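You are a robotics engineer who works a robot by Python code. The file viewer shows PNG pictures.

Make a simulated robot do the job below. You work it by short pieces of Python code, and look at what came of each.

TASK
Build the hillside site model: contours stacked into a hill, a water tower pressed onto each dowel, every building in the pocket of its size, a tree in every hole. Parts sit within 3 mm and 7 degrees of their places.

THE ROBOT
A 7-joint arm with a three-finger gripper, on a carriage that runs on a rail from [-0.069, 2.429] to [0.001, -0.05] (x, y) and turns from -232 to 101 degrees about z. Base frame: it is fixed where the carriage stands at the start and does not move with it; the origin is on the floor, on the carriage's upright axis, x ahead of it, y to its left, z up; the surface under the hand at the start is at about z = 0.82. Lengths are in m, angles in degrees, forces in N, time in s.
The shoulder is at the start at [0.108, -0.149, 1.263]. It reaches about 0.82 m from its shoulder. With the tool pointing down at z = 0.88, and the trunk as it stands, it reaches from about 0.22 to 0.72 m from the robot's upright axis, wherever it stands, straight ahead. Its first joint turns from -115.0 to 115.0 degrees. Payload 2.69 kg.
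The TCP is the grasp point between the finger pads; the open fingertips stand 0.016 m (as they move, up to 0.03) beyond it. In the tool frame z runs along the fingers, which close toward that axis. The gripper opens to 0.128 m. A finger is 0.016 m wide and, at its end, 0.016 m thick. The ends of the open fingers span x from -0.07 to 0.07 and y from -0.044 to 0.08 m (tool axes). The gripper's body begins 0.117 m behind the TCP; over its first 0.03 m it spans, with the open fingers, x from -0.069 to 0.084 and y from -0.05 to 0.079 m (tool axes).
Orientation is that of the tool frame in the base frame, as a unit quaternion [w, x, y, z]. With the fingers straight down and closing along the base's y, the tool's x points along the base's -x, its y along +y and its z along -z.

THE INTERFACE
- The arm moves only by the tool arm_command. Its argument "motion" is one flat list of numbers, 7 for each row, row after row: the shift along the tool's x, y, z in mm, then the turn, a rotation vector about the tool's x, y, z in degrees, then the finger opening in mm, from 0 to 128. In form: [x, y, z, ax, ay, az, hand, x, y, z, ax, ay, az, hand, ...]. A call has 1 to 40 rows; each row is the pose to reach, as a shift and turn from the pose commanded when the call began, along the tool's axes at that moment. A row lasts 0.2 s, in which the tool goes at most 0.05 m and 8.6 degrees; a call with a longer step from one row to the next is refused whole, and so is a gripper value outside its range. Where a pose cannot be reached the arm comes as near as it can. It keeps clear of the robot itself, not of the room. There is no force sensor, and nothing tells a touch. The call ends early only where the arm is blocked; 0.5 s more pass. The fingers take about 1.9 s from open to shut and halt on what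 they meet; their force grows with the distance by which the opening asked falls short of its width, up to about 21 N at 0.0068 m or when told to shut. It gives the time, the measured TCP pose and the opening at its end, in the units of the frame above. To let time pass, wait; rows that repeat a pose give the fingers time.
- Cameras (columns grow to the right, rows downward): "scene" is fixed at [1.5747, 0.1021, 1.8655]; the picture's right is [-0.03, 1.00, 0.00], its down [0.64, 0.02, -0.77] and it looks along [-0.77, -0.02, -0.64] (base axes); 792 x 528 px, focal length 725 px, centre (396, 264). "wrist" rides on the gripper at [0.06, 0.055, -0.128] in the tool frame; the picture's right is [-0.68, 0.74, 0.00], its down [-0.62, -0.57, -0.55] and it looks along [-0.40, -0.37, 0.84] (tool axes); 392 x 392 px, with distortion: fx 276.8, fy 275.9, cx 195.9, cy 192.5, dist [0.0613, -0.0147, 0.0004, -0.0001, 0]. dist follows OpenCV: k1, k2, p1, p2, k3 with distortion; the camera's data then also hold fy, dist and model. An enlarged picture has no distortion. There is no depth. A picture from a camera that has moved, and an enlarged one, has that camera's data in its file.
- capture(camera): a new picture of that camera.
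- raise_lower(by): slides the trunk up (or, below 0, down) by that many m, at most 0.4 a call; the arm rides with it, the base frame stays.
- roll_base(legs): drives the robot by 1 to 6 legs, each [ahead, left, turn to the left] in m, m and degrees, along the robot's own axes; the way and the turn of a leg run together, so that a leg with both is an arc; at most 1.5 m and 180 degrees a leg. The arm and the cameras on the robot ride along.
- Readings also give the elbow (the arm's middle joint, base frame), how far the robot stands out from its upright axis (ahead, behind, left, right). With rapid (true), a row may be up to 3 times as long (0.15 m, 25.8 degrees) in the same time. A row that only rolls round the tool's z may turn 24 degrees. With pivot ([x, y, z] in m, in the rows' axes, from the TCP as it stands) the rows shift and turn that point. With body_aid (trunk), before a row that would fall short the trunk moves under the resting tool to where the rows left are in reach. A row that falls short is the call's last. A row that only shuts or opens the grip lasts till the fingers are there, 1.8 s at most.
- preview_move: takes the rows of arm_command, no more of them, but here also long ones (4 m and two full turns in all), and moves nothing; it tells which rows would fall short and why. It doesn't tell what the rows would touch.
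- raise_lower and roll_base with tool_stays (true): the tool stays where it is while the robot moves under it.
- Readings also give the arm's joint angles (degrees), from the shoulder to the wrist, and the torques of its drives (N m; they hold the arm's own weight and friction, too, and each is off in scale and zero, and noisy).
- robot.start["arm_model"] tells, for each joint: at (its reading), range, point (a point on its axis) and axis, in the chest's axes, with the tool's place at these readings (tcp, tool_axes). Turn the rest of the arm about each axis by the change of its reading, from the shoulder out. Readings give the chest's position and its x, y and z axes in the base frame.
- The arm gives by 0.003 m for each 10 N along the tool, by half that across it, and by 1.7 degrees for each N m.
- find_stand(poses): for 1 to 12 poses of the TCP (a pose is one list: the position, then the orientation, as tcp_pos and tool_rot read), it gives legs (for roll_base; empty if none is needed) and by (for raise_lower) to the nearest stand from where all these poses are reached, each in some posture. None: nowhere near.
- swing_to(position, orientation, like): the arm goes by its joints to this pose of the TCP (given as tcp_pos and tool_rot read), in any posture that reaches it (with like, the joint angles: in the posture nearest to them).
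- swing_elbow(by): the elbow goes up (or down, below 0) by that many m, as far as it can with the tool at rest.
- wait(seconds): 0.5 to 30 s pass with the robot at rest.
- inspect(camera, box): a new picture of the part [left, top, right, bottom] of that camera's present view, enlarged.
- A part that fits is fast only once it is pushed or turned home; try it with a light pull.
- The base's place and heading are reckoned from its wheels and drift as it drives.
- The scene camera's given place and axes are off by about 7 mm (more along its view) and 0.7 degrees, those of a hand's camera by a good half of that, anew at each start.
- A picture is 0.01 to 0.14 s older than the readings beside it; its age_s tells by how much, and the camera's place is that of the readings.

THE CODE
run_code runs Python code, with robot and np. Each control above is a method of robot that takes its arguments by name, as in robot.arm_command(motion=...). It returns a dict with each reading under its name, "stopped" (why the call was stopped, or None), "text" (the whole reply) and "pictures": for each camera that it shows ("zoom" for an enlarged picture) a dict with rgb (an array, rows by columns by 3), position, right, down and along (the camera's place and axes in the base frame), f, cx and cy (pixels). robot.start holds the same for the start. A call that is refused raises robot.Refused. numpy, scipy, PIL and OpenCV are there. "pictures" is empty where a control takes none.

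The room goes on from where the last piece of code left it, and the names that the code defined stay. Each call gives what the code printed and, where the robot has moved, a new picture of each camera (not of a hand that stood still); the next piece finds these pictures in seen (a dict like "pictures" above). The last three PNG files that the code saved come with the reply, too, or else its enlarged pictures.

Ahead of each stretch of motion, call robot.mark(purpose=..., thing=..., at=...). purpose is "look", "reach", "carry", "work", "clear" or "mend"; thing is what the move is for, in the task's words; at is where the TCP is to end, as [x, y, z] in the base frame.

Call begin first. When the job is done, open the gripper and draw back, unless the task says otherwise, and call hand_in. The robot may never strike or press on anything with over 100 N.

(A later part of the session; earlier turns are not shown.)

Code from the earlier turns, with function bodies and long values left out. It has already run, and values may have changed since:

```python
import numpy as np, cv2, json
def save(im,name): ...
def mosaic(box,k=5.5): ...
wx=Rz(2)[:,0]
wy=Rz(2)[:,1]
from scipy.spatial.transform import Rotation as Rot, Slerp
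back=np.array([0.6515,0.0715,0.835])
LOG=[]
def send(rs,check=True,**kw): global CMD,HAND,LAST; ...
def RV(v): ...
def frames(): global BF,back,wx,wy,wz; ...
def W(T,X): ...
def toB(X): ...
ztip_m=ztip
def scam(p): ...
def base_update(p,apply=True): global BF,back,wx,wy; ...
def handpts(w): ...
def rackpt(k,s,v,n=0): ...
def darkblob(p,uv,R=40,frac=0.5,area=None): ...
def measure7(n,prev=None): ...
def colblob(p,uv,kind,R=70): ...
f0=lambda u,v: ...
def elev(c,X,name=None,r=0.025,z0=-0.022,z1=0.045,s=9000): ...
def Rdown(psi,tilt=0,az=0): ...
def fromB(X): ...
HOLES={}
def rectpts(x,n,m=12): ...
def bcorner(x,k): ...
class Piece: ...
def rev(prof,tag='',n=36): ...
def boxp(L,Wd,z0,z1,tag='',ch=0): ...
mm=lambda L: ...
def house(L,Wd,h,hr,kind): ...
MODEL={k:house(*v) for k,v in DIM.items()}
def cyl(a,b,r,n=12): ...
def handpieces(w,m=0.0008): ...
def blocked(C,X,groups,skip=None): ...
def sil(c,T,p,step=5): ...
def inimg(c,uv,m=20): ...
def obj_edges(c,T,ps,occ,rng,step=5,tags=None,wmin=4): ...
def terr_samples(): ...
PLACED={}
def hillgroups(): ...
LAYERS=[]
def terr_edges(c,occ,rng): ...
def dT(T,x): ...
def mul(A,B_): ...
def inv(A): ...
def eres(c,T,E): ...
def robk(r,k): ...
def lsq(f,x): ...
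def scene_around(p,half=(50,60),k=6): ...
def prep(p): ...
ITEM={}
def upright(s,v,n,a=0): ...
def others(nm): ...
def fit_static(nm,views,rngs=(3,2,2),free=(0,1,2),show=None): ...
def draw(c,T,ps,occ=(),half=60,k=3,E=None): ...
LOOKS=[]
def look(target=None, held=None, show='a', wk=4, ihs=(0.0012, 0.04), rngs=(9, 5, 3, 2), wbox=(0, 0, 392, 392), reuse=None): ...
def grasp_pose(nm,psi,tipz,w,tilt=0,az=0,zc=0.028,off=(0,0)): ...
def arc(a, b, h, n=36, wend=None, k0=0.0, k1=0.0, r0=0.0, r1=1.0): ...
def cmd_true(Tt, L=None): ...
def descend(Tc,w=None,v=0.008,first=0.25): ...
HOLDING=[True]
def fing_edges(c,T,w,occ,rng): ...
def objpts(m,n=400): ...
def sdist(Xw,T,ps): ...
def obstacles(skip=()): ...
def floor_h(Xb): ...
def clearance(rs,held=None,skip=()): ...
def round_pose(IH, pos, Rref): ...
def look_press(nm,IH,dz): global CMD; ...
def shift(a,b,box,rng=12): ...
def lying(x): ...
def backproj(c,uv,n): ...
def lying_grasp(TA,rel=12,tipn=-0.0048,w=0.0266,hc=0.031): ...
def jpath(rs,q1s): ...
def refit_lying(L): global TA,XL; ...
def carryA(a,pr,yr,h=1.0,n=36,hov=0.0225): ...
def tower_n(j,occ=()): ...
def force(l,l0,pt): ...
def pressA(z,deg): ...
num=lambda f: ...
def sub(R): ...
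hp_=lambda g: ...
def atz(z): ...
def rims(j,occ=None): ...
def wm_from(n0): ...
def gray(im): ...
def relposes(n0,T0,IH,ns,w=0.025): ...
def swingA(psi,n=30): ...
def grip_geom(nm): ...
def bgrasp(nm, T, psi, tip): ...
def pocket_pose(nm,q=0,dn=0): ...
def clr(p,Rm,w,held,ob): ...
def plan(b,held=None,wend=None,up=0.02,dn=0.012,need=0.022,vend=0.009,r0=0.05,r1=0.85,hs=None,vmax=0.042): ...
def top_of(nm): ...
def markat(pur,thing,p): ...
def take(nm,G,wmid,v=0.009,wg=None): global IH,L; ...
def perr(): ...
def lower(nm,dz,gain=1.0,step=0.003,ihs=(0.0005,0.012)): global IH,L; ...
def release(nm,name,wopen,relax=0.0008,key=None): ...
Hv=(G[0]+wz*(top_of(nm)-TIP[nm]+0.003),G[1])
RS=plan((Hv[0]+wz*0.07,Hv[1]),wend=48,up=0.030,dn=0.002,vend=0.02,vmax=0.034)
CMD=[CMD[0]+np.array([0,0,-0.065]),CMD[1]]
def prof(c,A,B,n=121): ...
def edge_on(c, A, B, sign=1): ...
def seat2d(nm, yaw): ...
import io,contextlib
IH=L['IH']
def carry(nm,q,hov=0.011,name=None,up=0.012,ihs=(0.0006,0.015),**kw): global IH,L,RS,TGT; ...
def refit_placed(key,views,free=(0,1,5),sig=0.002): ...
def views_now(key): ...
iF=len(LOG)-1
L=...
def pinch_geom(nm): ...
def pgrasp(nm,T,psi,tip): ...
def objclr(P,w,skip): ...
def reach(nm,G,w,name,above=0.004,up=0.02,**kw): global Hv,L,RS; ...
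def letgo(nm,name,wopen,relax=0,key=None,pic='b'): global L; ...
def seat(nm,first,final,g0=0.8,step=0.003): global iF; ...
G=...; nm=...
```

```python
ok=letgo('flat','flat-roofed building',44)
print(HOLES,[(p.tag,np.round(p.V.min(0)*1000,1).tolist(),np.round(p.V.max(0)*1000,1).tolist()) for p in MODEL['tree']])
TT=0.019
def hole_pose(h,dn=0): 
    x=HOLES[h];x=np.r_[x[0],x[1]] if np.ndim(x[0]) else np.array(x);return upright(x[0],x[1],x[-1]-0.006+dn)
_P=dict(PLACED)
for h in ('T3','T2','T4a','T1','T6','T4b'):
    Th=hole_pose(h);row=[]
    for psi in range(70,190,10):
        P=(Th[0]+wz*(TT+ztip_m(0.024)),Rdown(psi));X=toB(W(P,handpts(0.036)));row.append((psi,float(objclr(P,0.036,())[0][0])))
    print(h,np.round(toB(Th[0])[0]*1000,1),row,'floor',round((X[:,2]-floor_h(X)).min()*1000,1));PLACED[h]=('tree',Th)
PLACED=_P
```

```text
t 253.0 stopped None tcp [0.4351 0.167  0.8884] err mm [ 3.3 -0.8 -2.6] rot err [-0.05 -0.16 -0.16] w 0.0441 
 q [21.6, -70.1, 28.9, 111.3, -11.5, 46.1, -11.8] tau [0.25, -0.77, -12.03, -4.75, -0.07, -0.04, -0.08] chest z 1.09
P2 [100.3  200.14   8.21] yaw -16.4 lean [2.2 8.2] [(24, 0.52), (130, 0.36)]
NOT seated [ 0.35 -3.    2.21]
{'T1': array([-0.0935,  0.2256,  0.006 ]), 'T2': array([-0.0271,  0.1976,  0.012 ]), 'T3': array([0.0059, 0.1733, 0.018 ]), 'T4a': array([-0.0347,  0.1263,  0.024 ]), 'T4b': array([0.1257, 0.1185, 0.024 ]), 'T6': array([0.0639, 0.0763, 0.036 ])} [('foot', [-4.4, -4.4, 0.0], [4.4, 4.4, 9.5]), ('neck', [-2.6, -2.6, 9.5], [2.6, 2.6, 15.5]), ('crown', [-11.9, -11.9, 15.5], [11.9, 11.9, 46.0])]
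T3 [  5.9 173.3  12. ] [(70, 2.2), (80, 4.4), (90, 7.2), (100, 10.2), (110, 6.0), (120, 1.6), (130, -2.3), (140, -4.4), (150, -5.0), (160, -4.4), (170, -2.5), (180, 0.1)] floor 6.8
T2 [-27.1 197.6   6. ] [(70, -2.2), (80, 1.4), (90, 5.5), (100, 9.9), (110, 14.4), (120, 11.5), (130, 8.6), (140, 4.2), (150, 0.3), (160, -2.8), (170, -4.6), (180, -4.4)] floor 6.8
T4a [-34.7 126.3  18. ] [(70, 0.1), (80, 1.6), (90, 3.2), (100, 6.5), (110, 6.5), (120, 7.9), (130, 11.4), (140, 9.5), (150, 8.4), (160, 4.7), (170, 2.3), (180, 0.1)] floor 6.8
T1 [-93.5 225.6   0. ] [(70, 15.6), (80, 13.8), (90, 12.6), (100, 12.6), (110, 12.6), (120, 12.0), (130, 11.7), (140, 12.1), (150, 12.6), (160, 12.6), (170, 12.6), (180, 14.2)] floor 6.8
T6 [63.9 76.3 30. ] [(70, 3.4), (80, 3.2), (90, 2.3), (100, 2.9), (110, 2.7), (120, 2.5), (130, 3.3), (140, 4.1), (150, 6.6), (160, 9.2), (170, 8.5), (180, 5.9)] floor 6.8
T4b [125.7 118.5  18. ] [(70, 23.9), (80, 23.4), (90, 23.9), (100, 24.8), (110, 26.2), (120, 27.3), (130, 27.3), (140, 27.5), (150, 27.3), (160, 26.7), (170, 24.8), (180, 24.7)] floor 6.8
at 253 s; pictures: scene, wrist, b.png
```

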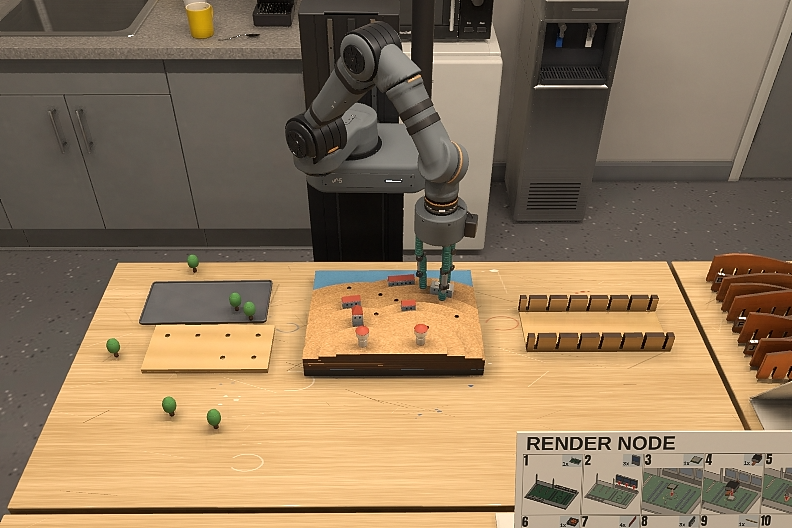

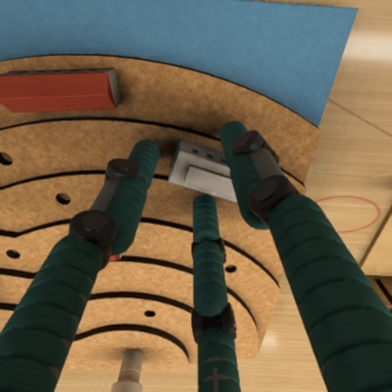

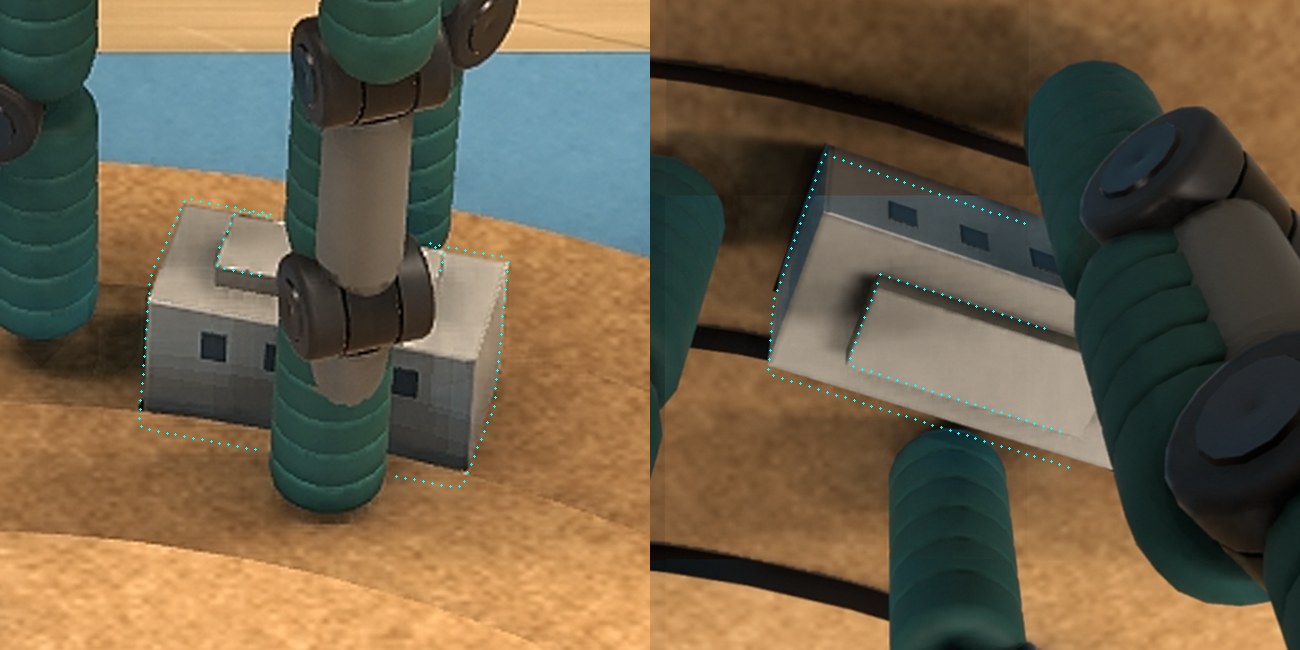

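```python
def refit_placed(key,views,free=(0,1,5),sig=0.002,rngs=(5,3,2)):
    m,T0=PLACED[key];free=[f for f in free if f!=5 or m not in('tree','tower')];x=np.zeros(len(free))
    def Tx(x):
        y=np.zeros(6);y[free]=x;return T0[0]+BF@y[:3],RV(BF@y[3:])@T0[1]
    oth=[(T,MODEL[m2]) for k,(m2,T) in list(PLACED.items())+list(ITEM.items()) if k!=key]+[((back,BF),LAYERS)]
    for rng in rngs:
        Es=[(c,obj_edges(c,Tx(x),MODEL[m],oth+occ,rng,step=3)) for c,occ in views];Es=[(c,E) for c,E in Es if E is not None and len(E[0])]
        s=lsq(lambda x:np.concatenate([robk(eres(c,Tx(x),E),0.7) for c,E in Es]+[x/np.array([sig if f<3 else 0.05 for f in free])]),x);x=s.x
    T=Tx(x);PLACED[key]=(m,T);Rr=BF.T@T[1]
    print(key,np.round(toB(T[0])[0]*1000,2),'yaw',np.degrees(np.arctan2(Rr[1,0],Rr[0,0])).round(1),'lean',np.degrees(Rr[:2,2]).round(1),[(len(E[0]),round(float(np.median(np.abs(eres(c,T,E)))),2)) for c,E in Es])
PLACED['P2']=('flat',pocket_pose('flat',0,0.0003));V=views_now('P2');refit_placed('P2',V,free=(0,1,2,3,4,5),rngs=(3,2,2));T=PLACED['P2'][1]
save(np.hstack([draw(V[0][0],T,MODEL['flat'],V[0][1],half=130,k=2.5),draw(V[1][0],T,MODEL['flat'],V[1][1],half=260,k=1.25)]),'a')
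PLACED['P1']=('long',pocket_pose('long',0,0.0003));refit_placed('P1',views_now('P1'),free=(0,1,2,5),rngs=(3,2,2))
```

```text
P2 [100.89 203.09   6.02] yaw -16.3 lean [0.5 0.5] [(89, 0.33), (187, 0.09)]
P1 [ 16.48 242.5    0.08] yaw 6.8 lean [-0. -0.] [(149, 0.18), (502, 0.07)]
at 253 s; pictures: a.png
```

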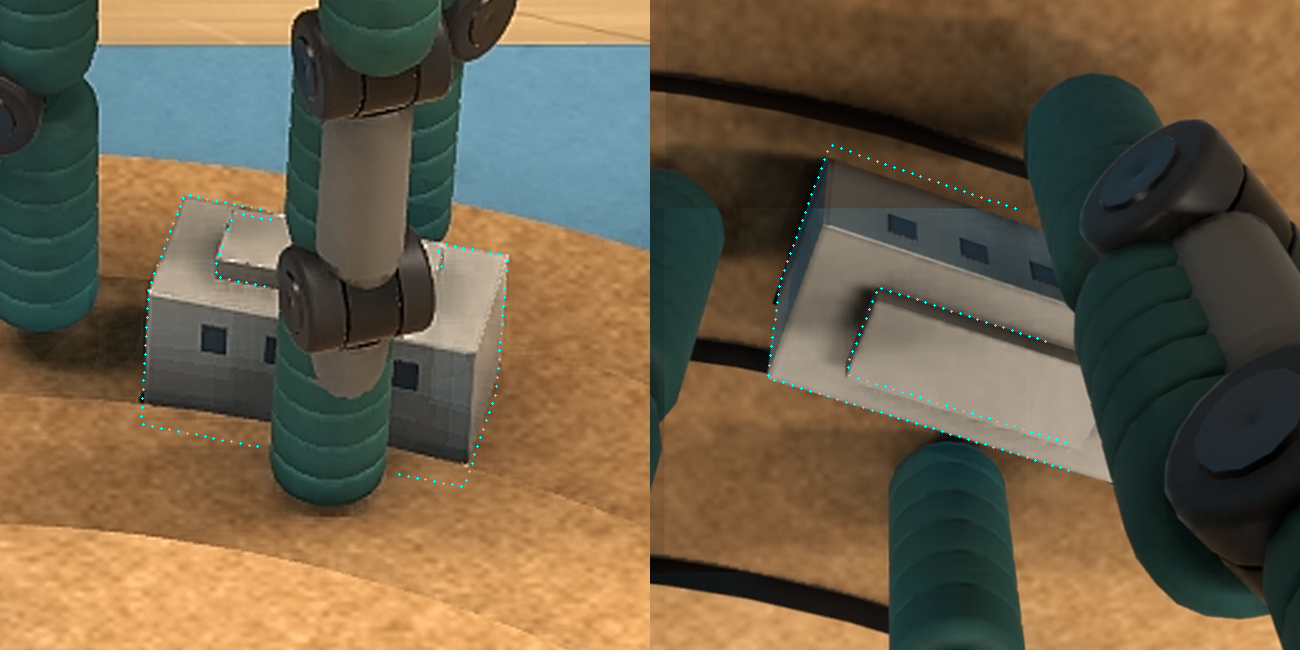

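```python
mt=prep(mosaic([95,245,275,440],6));ct=scam(mt)
for k_ in ITEM: fit_static(k_,[(ct,[])],free=(0,1))
nm='tray1';G=grasp_pose(nm,110,TT,0.0238);print(objclr(G,0.048,(nm,)))
reach(nm,G,50,'tree',above=0.002,up=0.018,vmax=0.038,need=0.025)
```

```text
edge [-440.9  310.8  -19.2] yaw 0.0 d [ 0.1 -0.1] [(107, 0.22)]
tray1 [-326.1  181.4  -15.5] yaw 0.0 d [ 0. -0.] [(111, 0.3)]
tray2 [-292.8  153.6  -15.4] yaw 0.0 d [ 0.  -0.1] [(111, 0.27)]
right [-541.3   55.   -19.2] yaw 0.0 d [ 0. -0.] [(120, 0.31)]
far1 [-399.7  -90.1  -19.2] yaw 0.0 d [ 0. -0.] [(127, 0.46)]
far2 [-315.3 -118.1  -19.5] yaw 0.0 d [-0.  0.] [(124, 0.42)]
[(np.float64(19.1), 'tray2'), (np.float64(115.4), 'edge')]
h 0.959 18 rows 3:4floor 10:7P2 17:16P2 27:32 37:37 37:41 37:29 37:29 37:30 37:41 37:50 37:73 37:50 31:45 25:38 18:28 12:20tray1 2:19tray1
t 257.1 stopped None tcp [ 0.47   -0.2499  0.9031] err mm [ 2.4 -2.3  0.8] rot err [-0.2  -0.31  0.  ] w 0.0502 
 q [60.3, -47.3, 26.0, 112.7, -12.6, 47.7, -46.7] tau [0.6, -0.76, -11.84, -4.55, -0.1, -0.03, -0.08] chest z 1.0905
tool off mm [-0.22  0.74  0.14] deg [-0.03 -0.08 -0.09] sd [0.24 0.16 0.27] | [('fing', 47, 0.39), ('tray1', 66, 0.46)]
target in tool mm [ 0.12 -0.72 50.3 ]
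err [0.74 0.2  0.14]
at 257 s; pictures: scene, wrist, a.png
```

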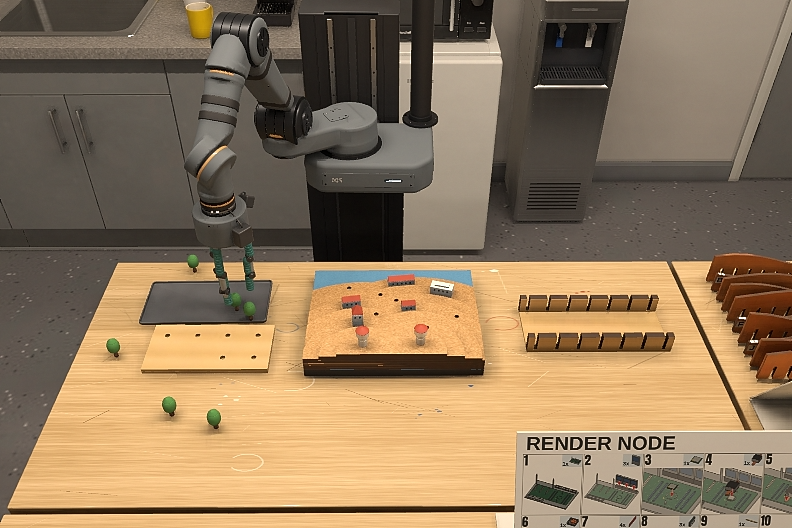

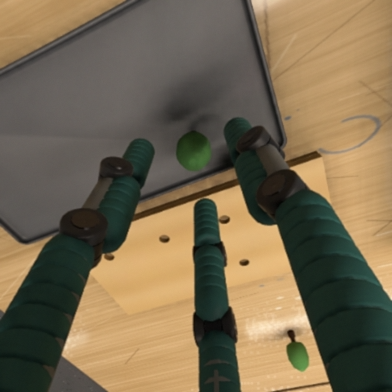

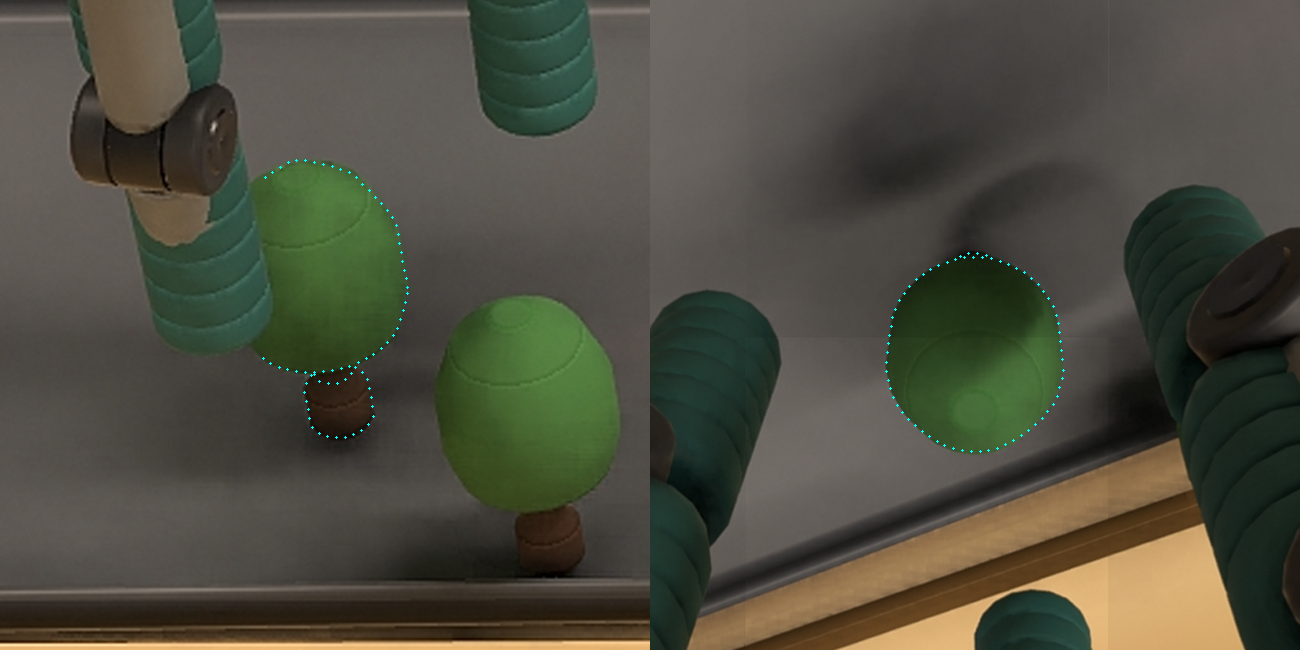

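```python
def take_tree(nm,G,wmid=38,bias=(-0.0007,0),aligned=True):
    global L,IH
    descend(cmd_true((G[0]+wx*bias[0]+wy*bias[1],G[1])),w=wmid,v=0.008)
    L=look(target=nm,show=None);e=L['T'][0]-G[0];print('err',np.round(BF.T@e*1000,2),np.degrees(Rot.from_matrix(L['T'][1]@G[1].T).as_rotvec()).round(2))
    z=G[1][:,2];el=e-z*(e@z)
    if np.linalg.norm(el)>0.0028: print('too far off');return False
    corr=el*0.75 if np.linalg.norm(el)>0.0006 else 0*el;p1=CMD[0]-corr
    send([(p1,CMD[1],min(30,wmid-4)),(p1,CMD[1],25.5),(p1,CMD[1],21),(p1,CMD[1],0)],check=False);HOLDING[0]=True
    T=(L['T'][0]-corr,L['T'][1]);zc=W(inv(T),ITEM[nm][1][0]+wz*0.028)[0][2]
    IH=(np.array([0,0,zc+0.028]),np.diag([1.,-1,-1]))
    L=look(held=(nm,IH),ihs=(0.0006,0.025),s_from=0);IH=L['IH'];print('foot in tool',np.round(IH[0]*1000,2));return True
take_tree(nm,G)
```

```text
5 rows
t 258.7 stopped None tcp [ 0.4721 -0.2489  0.8734] err mm [ 5.  -0.6  0.1] rot err [-0.24 -0.28 -0.08] w 0.0422 
 q [60.5, -47.5, 30.3, 113.8, -10.9, 41.5, -44.9] tau [0.39, -0.71, -11.92, -4.32, -0.11, -0.07, 0.0] chest z 1.0905
tool off mm [1.38 0.6  0.15] deg [-0.03 -0.08 -0.05] sd [0.19 0.13 0.26] | [('fing', 52, 0.39), ('tray1', 78, 0.99)]
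target in tool mm [ 0.78  0.48 21.31]
err [-0.18 -0.89  0.01] [ 0.   -0.    0.04]
t 260.6 stopped None tcp [ 0.4704 -0.2505  0.873 ] err mm [ 4.  -2.3 -0.3] rot err [-0.24 -0.28 -0.08] w 0.0235 
 q [60.6, -47.6, 30.2, 114.1, -10.8, 41.3, -44.8] tau [0.27, -0.71, -12.07, -4.37, -0.1, -0.03, -0.05] chest z 1.0905
tool off mm [0.55 0.5  0.19] deg [ 0.01 -0.03 -0.03] sd [0.4  0.21 0.42] | [('fing', 42, 0.24), ('tray2', 29, 0.7), ('held_s', 37, 0.39), ('held_w', 61, 0.72)]
in hand d mm [-0.14 -0.03 -0.46] deg [-1.15 -1.25  0.  ] sd [0.18 0.19 0.38] [0.81 0.71 0.11]
part at [-325.92  182.56  -14.94] lean s,v [-0.69 -1.62] yaw 110.07
foot in tool [ 0.4   0.47 48.84]
at 261 s; pictures: scene, wrist, a.png
```

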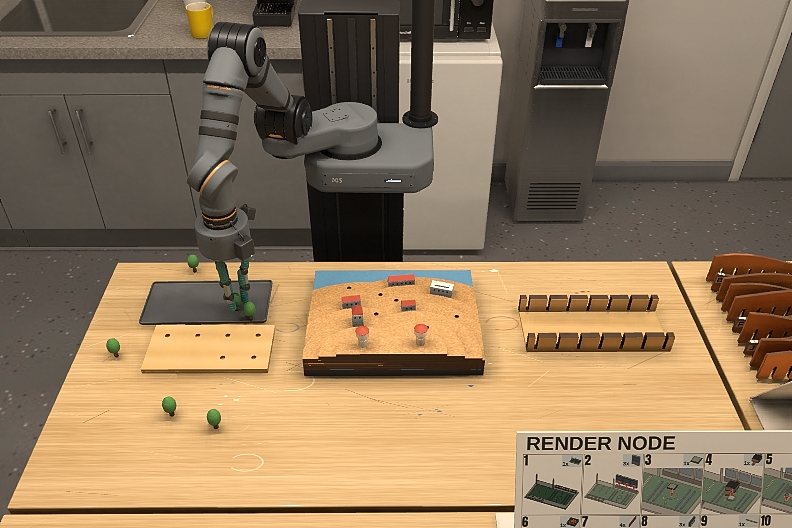

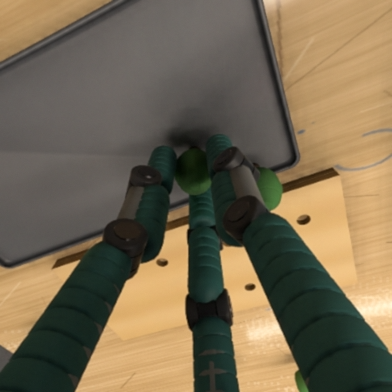

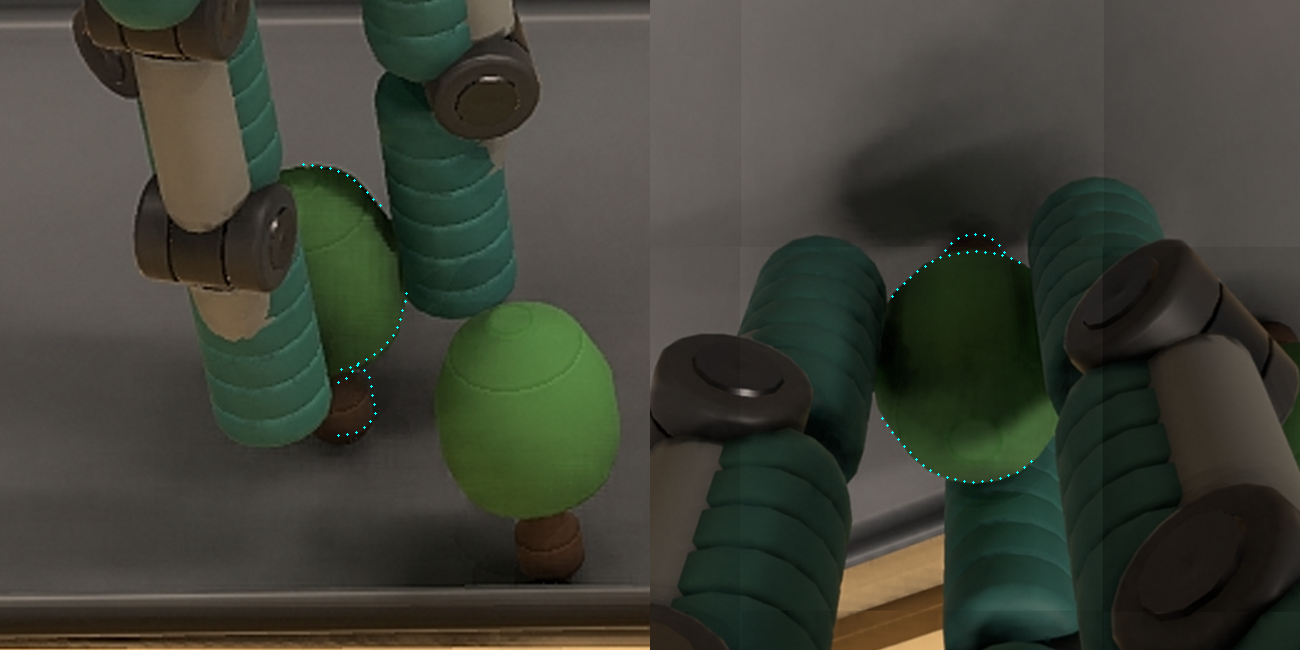

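```python
def carry_tree(nm,h,psi,hov=0.0115,up=0.012,**kw):
    global L,IH,RS,TGT,HN
    HN=h;T0=hole_pose(h);P=round_pose(IH,T0[0],Rdown(psi));TGT=mul(P,IH)
    RS=plan((P[0]+wz*hov,P[1]),held=(nm,IH),up=up,vend=0.007,**{**dict(dn=0.022,need=0.025,vmax=0.038),**kw})
    markat('carry','tree',P[0])
    if not send(RS):return
    LOOKS.clear();L=look(held=(nm,IH),ihs=(0.0005,0.012));IH=L['IH'];print('foot in tool',np.round(IH[0]*1000,2));return terr_()
def terr_():
    d=BF.T@(L['To'][0]-TGT[0]);print('foot vs hole',np.round(d*1000,2));return d
IH=(np.array([0,0,0.0492]),np.diag([1.,-1,-1]))
carry_tree(nm,'T3',99)
```

```text
h 0.97 17 rows 2:2floor 11:14floor 24:27 32:33 35:42 36:66 36:68 36:54 36:38 36:34 35:28 31:34 26:28 19:19P4 14:11P4 7:7floor 2:5floor
t 264.3 stopped None tcp [0.4689 0.0827 0.9105] err mm [ 2.3 -1.8 -2.6] rot err [-0.02 -0.05  0.34] w 0.0235 
 q [27.0, -62.2, 23.3, 114.6, -12.7, 48.8, 11.8] tau [0.74, -1.07, -11.13, -4.59, 0.0, -0.15, -0.04] chest z 1.0907
tool off mm [-0.17  0.8  -1.71] deg [ 0.05 -0.08  0.21] sd [0.09 0.13 0.12] | [('fing', 48, 0.29), ('terr', 45, 0.23), ('towerB', 29, 1.41), ('towerA', 9, 0.64), ('P5', 68, 0.21), ('P4', 32, 0.56), ('P1', 246, 0.73), ('P3', 39, 0.25), ('P2', 73, 0.43), ('held_s', 39, 0.42), ('held_w', 68, 0.8)]
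in hand d mm [-0.09  0.15 -0.69] deg [-0.33 -0.44 -0.  ] sd [0.12 0.13 0.2 ] [0.43 0.47 0.11]
part at [  6.97 173.49  22.47] lean s,v [-0.3  -0.41] yaw 99.21
foot in tool [ 0.1   0.29 48.51]
foot vs hole [ 1.11  0.23 10.47]
at 264 s; pictures: scene, wrist, a.png
```

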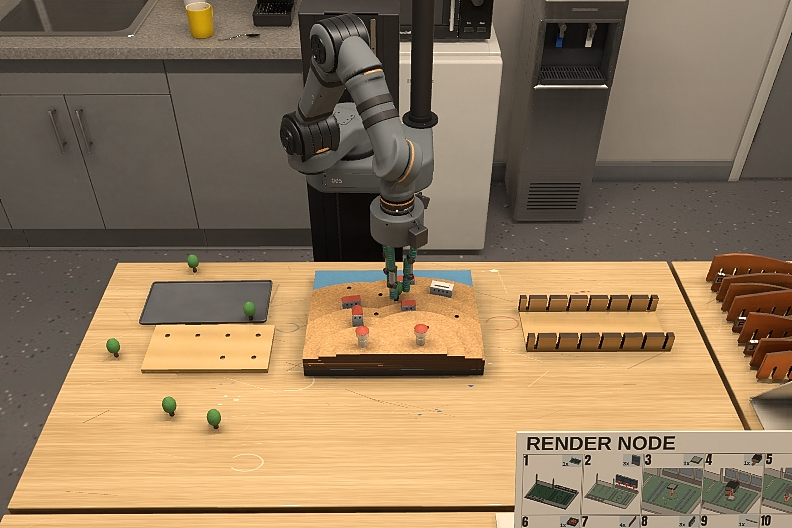

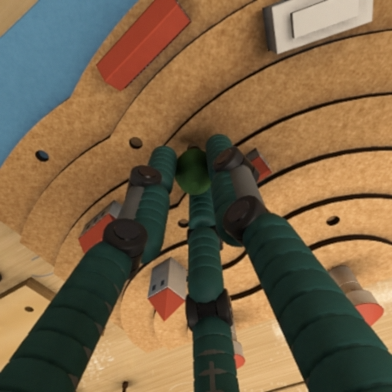

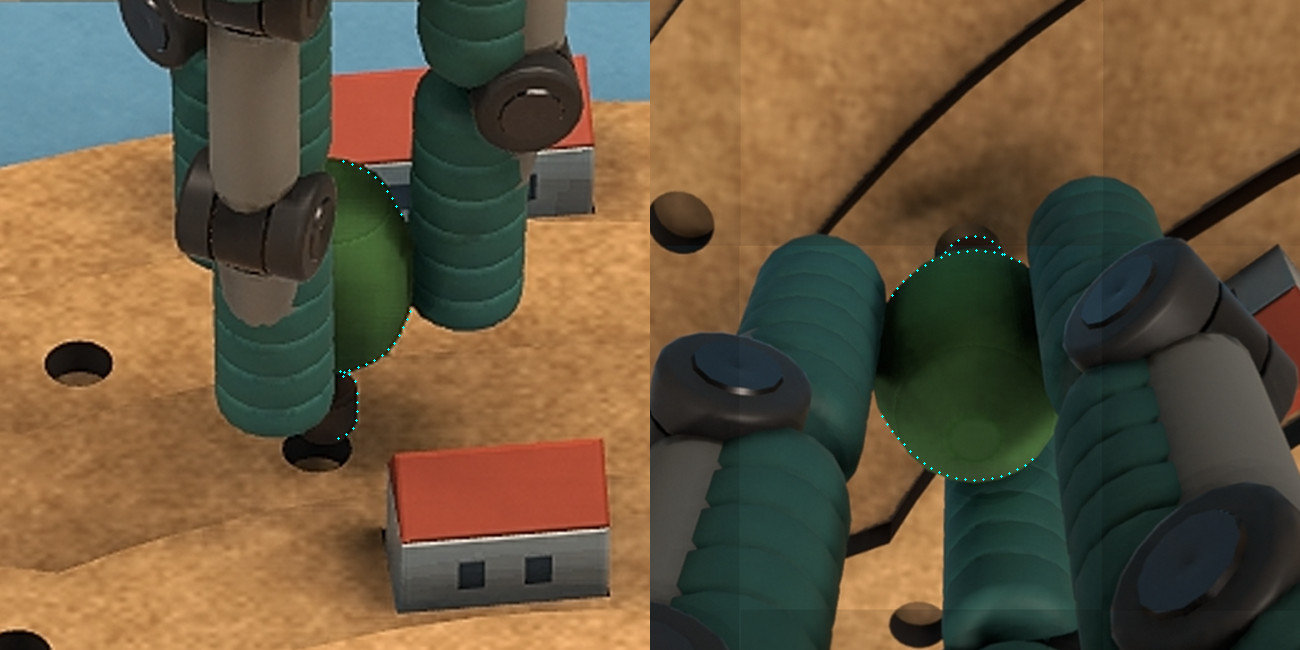

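```python
def seat_tree(nm,g0=0.75,first=0.0070,final=0.0):
    global iF
    iF=len(LOG)-1
    lower(nm,first,gain=g0,ihs=(0.0003,0.008));d=terr_();e=np.linalg.norm(d[:2])
    if e>0.0011: print('off');return False
    lower(nm,final,gain=0.7 if e>0.0004 else 0,ihs=(0.0003,0.008));d=terr_()
    print('force',force(LOG[-1][1],LOG[iF][1],L['To'][0])[0][:2]);return d[2]<0.0016
seat_tree(nm)
```

```text
t 264.9 stopped None tcp [0.4688 0.0839 0.9081] err mm [ 2.2  0.1 -1.5] rot err [-0.33 -0.25 -0.19] w 0.0235 
 q [26.7, -62.6, 23.6, 115.1, -13.5, 47.8, 14.1] tau [0.19, -0.79, -11.1, -4.64, -0.05, -0.14, -0.08] chest z 1.0907
tool off mm [-0.09  1.83 -1.22] deg [-0.1  -0.27 -0.11] sd [0.08 0.12 0.12] | [('fing', 51, 0.26), ('terr', 45, 0.31), ('towerB', 29, 1.05), ('towerA', 11, 0.32), ('P5', 67, 0.36), ('P4', 36, 1.37), ('P1', 248, 0.51), ('P3', 35, 0.16), ('P2', 74, 0.33), ('held_s', 38, 0.4), ('held_w', 67, 0.81)]
in hand d mm [ 0.01 -0.05 -0.07] deg [-0.02 -0.21 -0.  ] sd [0.11 0.12 0.17] [0.36 0.37 0.11]
part at [  6.97 173.14  19.56] lean s,v [ 0.09 -0.12] yaw 98.73
vs target: along,across,up [-0.29 -1.08  7.56] rot [ 0.07 -0.13 -0.27]
foot vs hole [ 1.11 -0.12  7.56]
off
at 265 s; pictures: scene, wrist, a.png
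```

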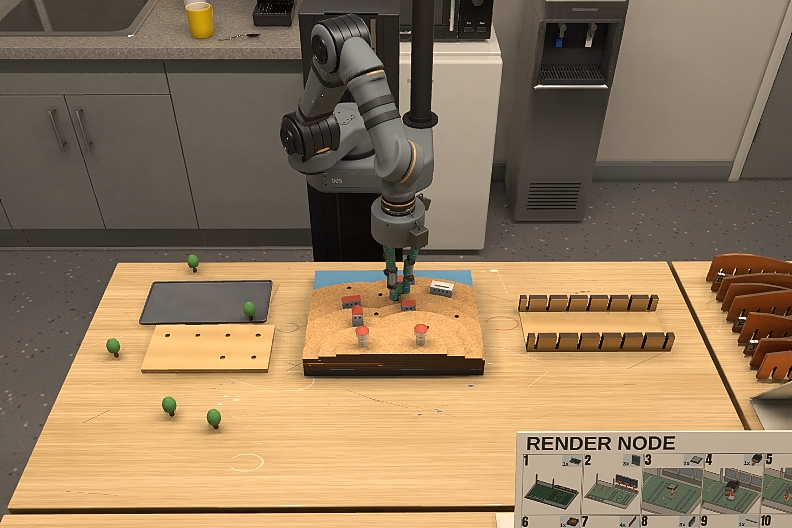

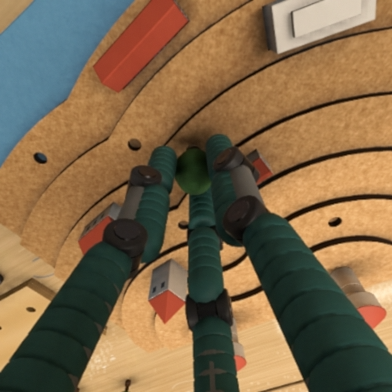

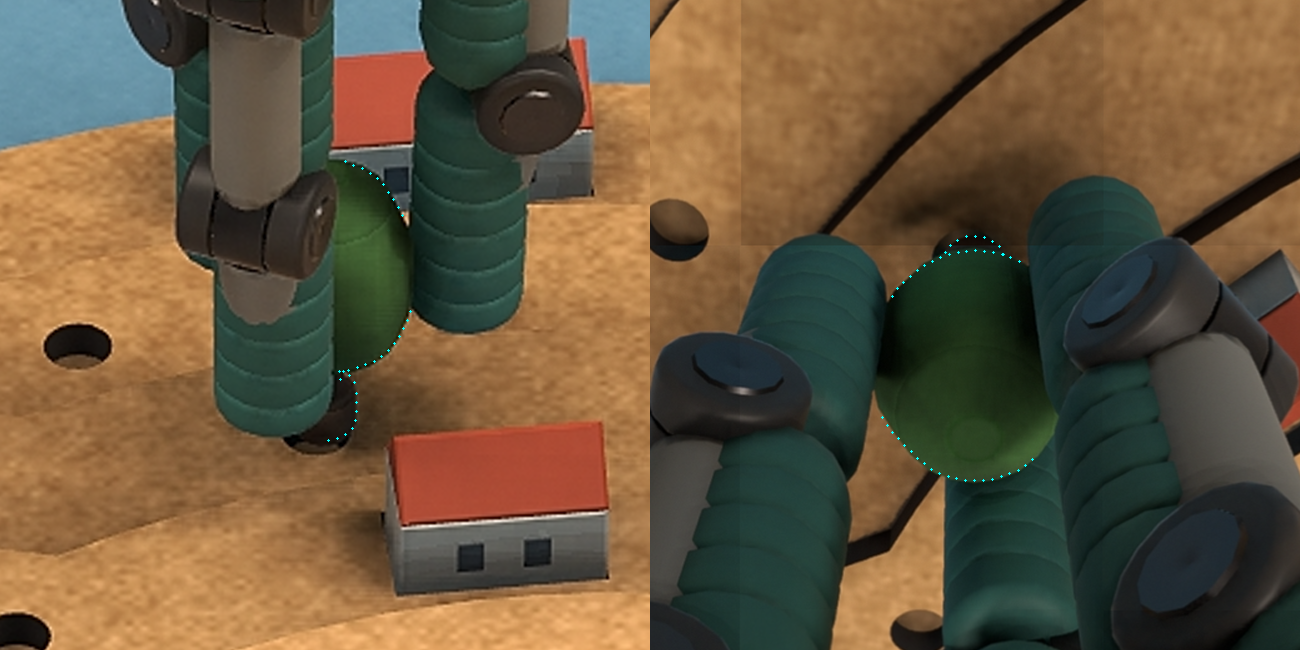

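```python
lower(nm,0.0058,gain=0.75,ihs=(0.0003,0.008));d=terr_()
if np.linalg.norm(d[:2])<0.0009:
    lower(nm,0.0,gain=0.6 if np.linalg.norm(d[:2])>0.0004 else 0,ihs=(0.0003,0.008));d=terr_()
    print('force',force(LOG[-1][1],LOG[iF][1],L['To'][0])[0][:2])
```

```text
t 265.7 stopped None tcp [0.4685 0.082  0.906 ] err mm [ 2.1 -0.9 -1.9] rot err [-0.42 -0.05  0.18] w 0.0235 
 q [26.9, -62.7, 23.8, 115.3, -13.3, 47.2, 13.5] tau [0.74, -0.54, -10.91, -4.81, -0.03, -0.09, -0.09] chest z 1.0907
tool off mm [-0.04  1.56 -1.38] deg [-0.15 -0.2   0.13] sd [0.08 0.11 0.12] | [('fing', 51, 0.24), ('terr', 44, 0.26), ('towerB', 30, 1.03), ('towerA', 10, 0.33), ('P5', 68, 0.39), ('P4', 41, 1.34), ('P1', 249, 0.46), ('P3', 36, 0.32), ('P2', 74, 0.33), ('held_s', 37, 0.44), ('held_w', 66, 0.85)]
in hand d mm [-0.01  0.03 -0.01] deg [-0.14 -0.08 -0.  ] sd [0.12 0.12 0.17] [0.39 0.4  0.11]
part at [  5.92 173.29  17.65] lean s,v [-0.06 -0.21] yaw 99.17
vs target: along,across,up [ 0.02 -0.07  5.65] rot [-0.09 -0.2   0.17]
foot vs hole [0.06 0.03 5.65]
t 266.5 stopped None tcp [0.4685 0.082  0.9021] err mm [ 2.1 -1.  -0.1] rot err [-0.43  0.06  0.18] w 0.0235 
 q [27.0, -62.6, 24.6, 115.4, -13.0, 46.5, 13.5] tau [0.01, -0.24, -10.93, -5.07, -0.18, -0.34, -0.06] chest z 1.0908
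tool off mm [ 0.12  1.44 -0.41] deg [-0.17 -0.07  0.18] sd [0.07 0.11 0.11] | [('fing', 53, 0.26), ('terr', 44, 0.2), ('towerB', 28, 0.76), ('towerA', 9, 0.25), ('P5', 71, 0.5), ('P4', 42, 1.33), ('P1', 254, 0.73), ('P3', 37, 0.26), ('P2', 77, 0.37), ('held_s', 25, 0.27), ('held_w', 55, 0.91)]
in hand d mm [ 0.12  0.09 -0.16] deg [-0.16 -0.14 -0.  ] sd [0.12 0.13 0.19] [0.43 0.43 0.11]
part at [  5.92 173.45  13.13] lean s,v [-0.18 -0.5 ] yaw 99.23
vs target: along,across,up [ 0.17 -0.09  1.13] rot [-0.26 -0.46  0.23]
foot vs hole [0.06 0.18 1.13]
force [ 0.6 -2.7]
at 266 s; pictures: scene, wrist, a.png
```

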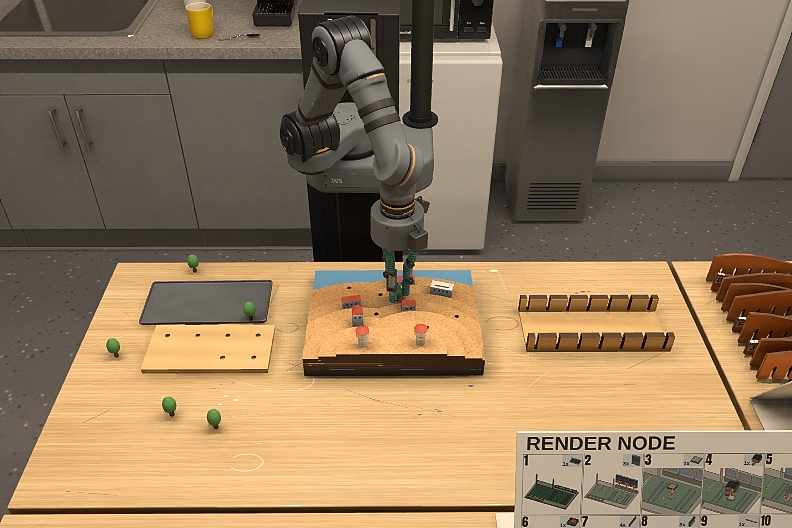

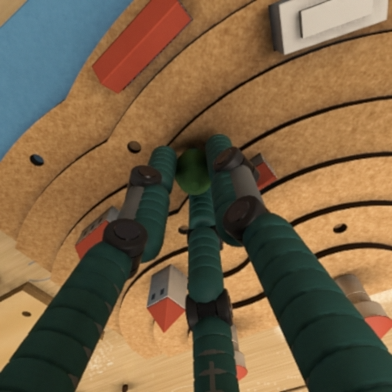

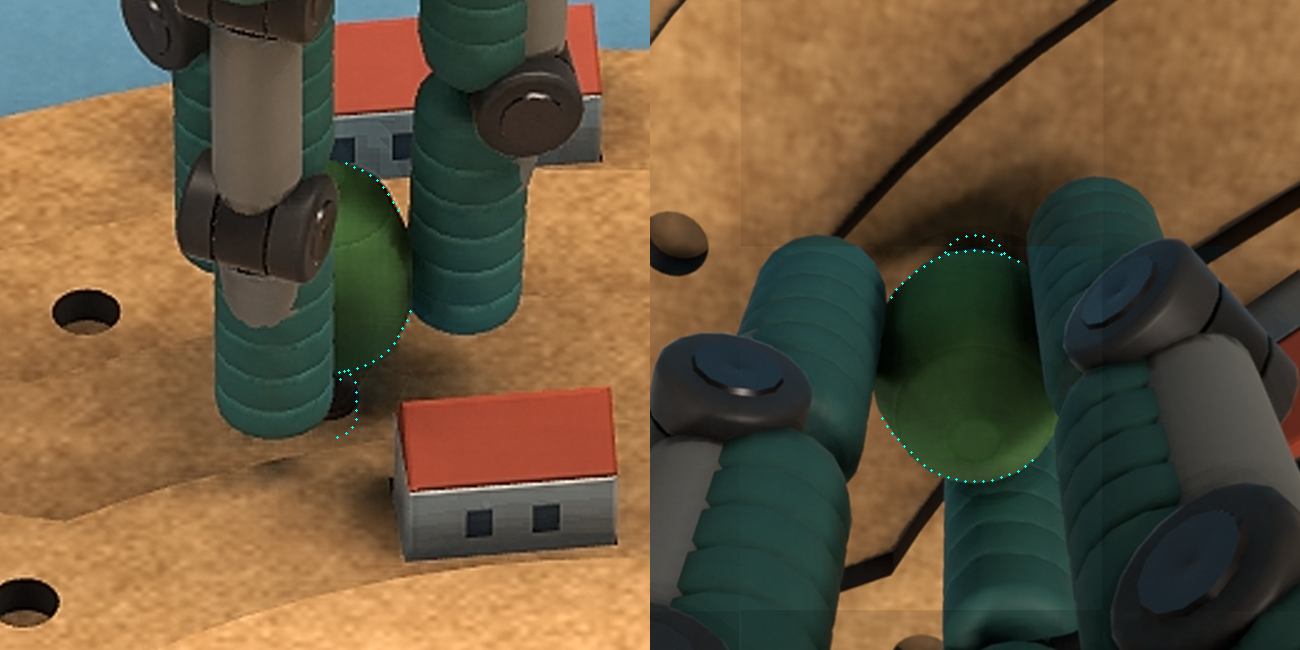

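```python
send([(CMD[0]-wz*0.002,CMD[1],0)],check=False);print('force',force(LOG[-1][1],LOG[iF][1],L['To'][0])[0][:2])
def letgo_tree(nm,wopen=37,relax=0.001,pic='b'):
    global L,TGT
    TGT=hole_pose(HN);release(nm,'tree',wopen,relax,HN);hold=PLACED.pop(HN)
    with contextlib.redirect_stdout(io.StringIO()): L=look(show=None)
    PLACED[HN]=('tree',hole_pose(HN,0.0004));V=views_now(HN);refit_placed(HN,V,free=(2,3,4),rngs=(7,5,3,2));m,T=PLACED[HN]
    save(np.hstack([draw(V[0][0],T,MODEL[m],V[0][1],half=130,k=2.5),draw(V[1][0],T,MODEL[m],V[1][1],half=260,k=1.25)]),pic)
    lean=np.degrees(np.arccos(T[1][:,2]@wz));dz=(T[0]-TGT[0])@wz;print('lean',round(lean,1),'dz',round(dz*1000,2));return lean<6 and dz<0.0018
letgo_tree(nm)
```

```text
t 266.8 stopped None tcp [0.4685 0.082  0.902 ] err mm [ 2.1 -1.   1.8] rot err [-0.3  -0.04  0.18] w 0.0235 
 q [27.0, -62.6, 24.7, 115.3, -12.9, 46.4, 13.6] tau [0.6, -0.44, -9.39, -4.41, -0.25, -0.74, 0.01] chest z 1.0903
force [5.3 1. ]
t 267.6 stopped None tcp [0.4707 0.0841 0.9005] err mm [ 4.3  1.1 -0.7] rot err [-0.3  -0.04  0.18] w 0.0363 
 q [26.9, -62.5, 24.8, 115.3, -12.9, 46.2, 13.7] tau [0.67, -1.03, -11.56, -4.25, -0.08, -0.16, -0.01] chest z 1.0902
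T3 [  5.86 173.26  12.99] yaw -0.0 lean [-0.7 -0.7] [(41, 0.41), (183, 0.44)]
lean 1.0 dz 0.99
at 268 s; pictures: scene, wrist, b.png
```

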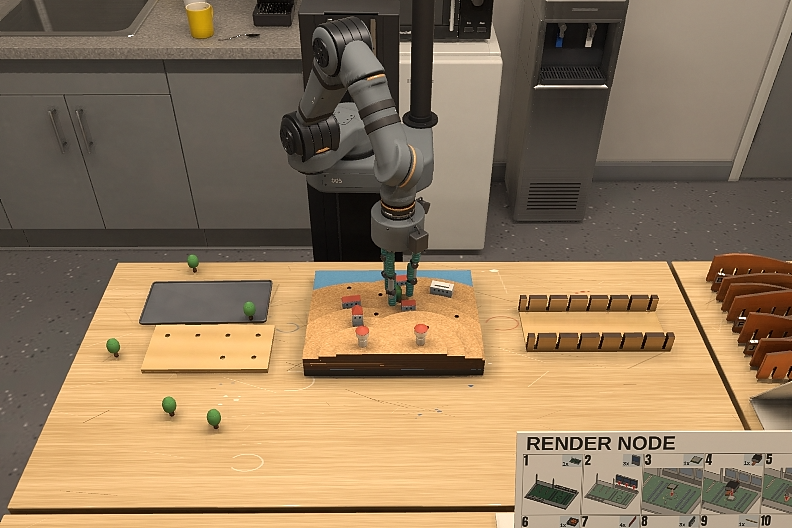

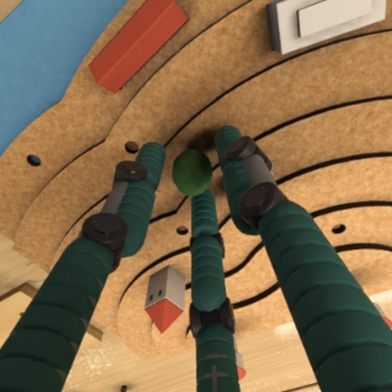

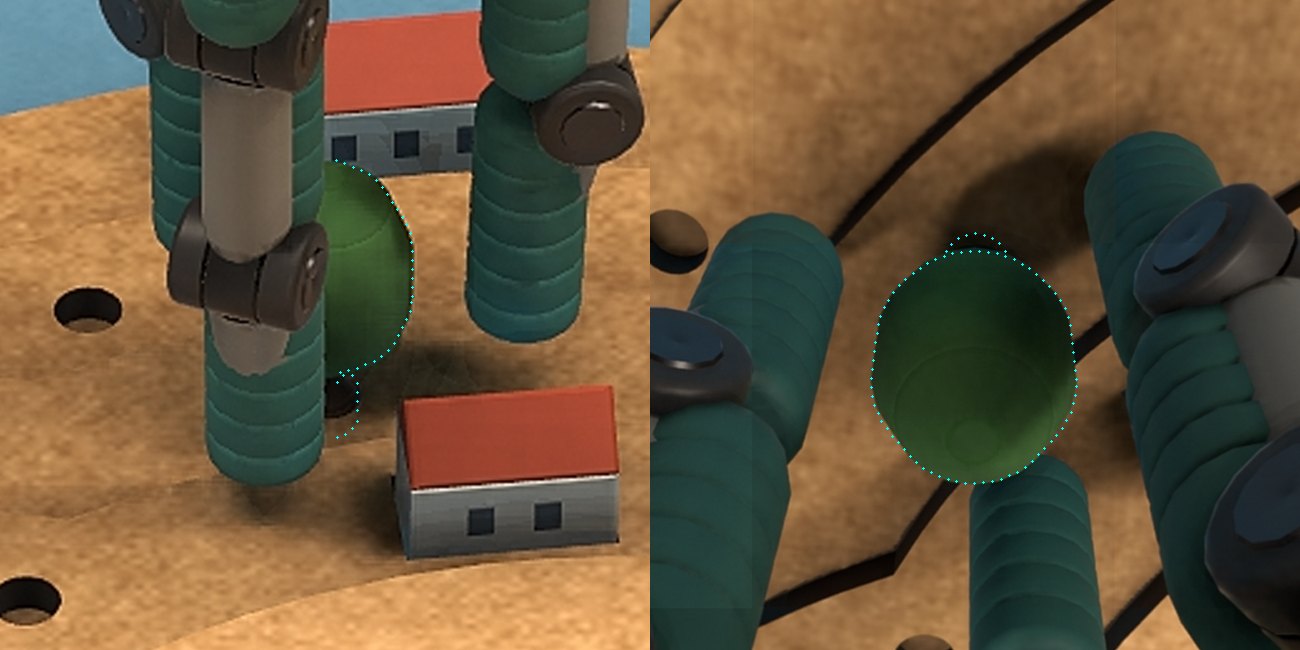

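```python
nm='tray2';G=grasp_pose(nm,106,TT,0.0238)
reach(nm,G,50,'tree',above=0.002,up=0.027,vmax=0.038,need=0.025)
if np.linalg.norm((L['T'][0]-Hv[0])[:2])<0.004 and np.linalg.norm(CMD[0]-Hv[0])<1e-4: take_tree(nm,G)
```

```text
h 0.973 16 rows 3:5T3 8:5T3 12:9T3 21:21T3 30:31 37:36 37:38 37:45 37:48 37:63 36:62 31:53 24:40 17:28 11:20tray2 2:19tray2
t 271.1 stopped None tcp [ 0.4996 -0.2158  0.9024] err mm [ 5.2 -2.3  0. ] rot err [-0.13 -0.06  0.05] w 0.0504 
 q [54.8, -46.3, 27.8, 109.2, -13.1, 50.0, -39.1] tau [0.36, -0.13, -11.66, -5.05, -0.07, -0.13, -0.08] chest z 1.0905
tool off mm [ 1.16  0.32 -0.2 ] deg [ 0.07 -0.09 -0.02] sd [0.24 0.15 0.27] | [('fing', 49, 0.3), ('tray2', 65, 0.9)]
target in tool mm [ 1.3   0.01 49.95]
err [ 0.29 -1.17 -0.21]
5 rows
t 272.6 stopped None tcp [ 0.495  -0.2165  0.8732] err mm [ 2.4 -2.7 -0.6] rot err [-0.08 -0.04  0.02] w 0.0377 
 q [55.3, -46.9, 31.3, 111.1, -11.3, 43.8, -37.3] tau [0.64, -0.96, -12.49, -3.99, -0.09, -0.13, -0.02] chest z 1.0905
tool off mm [0.92 0.38 1.18] deg [ 0.03 -0.04  0.04] sd [0.19 0.14 0.23] | [('fing', 56, 0.34), ('tray2', 74, 1.05)]
target in tool mm [-0.91 -0.31 22.69]
err [0.07 0.94 1.38] [-0.04  0.05  0.06]
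t 273.9 stopped None tcp [ 0.4949 -0.2165  0.8732] err mm [ 1.6 -2.7 -0.6] rot err [-0.08 -0.04  0.02] w 0.0234 
 q [55.3, -46.9, 31.3, 111.1, -11.3, 43.8, -37.2] tau [0.3, -0.92, -12.22, -4.28, -0.07, -0.04, -0.04] chest z 1.0905
tool off mm [-0.54  0.34  0.49] deg [-0. -0.  0.] sd [0.77 0.34 0.74] | [('fing', 47, 0.27), ('held_s', 38, 0.42), ('held_w', 61, 0.62)]
in hand d mm [-0.14  0.02 -0.49] deg [-0.18 -0.8   0.  ] sd [0.18 0.2  0.39] [0.91 0.75 0.11]
part at [-292.83  155.6   -15.62] lean s,v [ 0.12 -0.91] yaw 106.03
foot in tool [ 0.2   0.1  50.19]
at 274 s; pictures: scene, wrist, a.png
```

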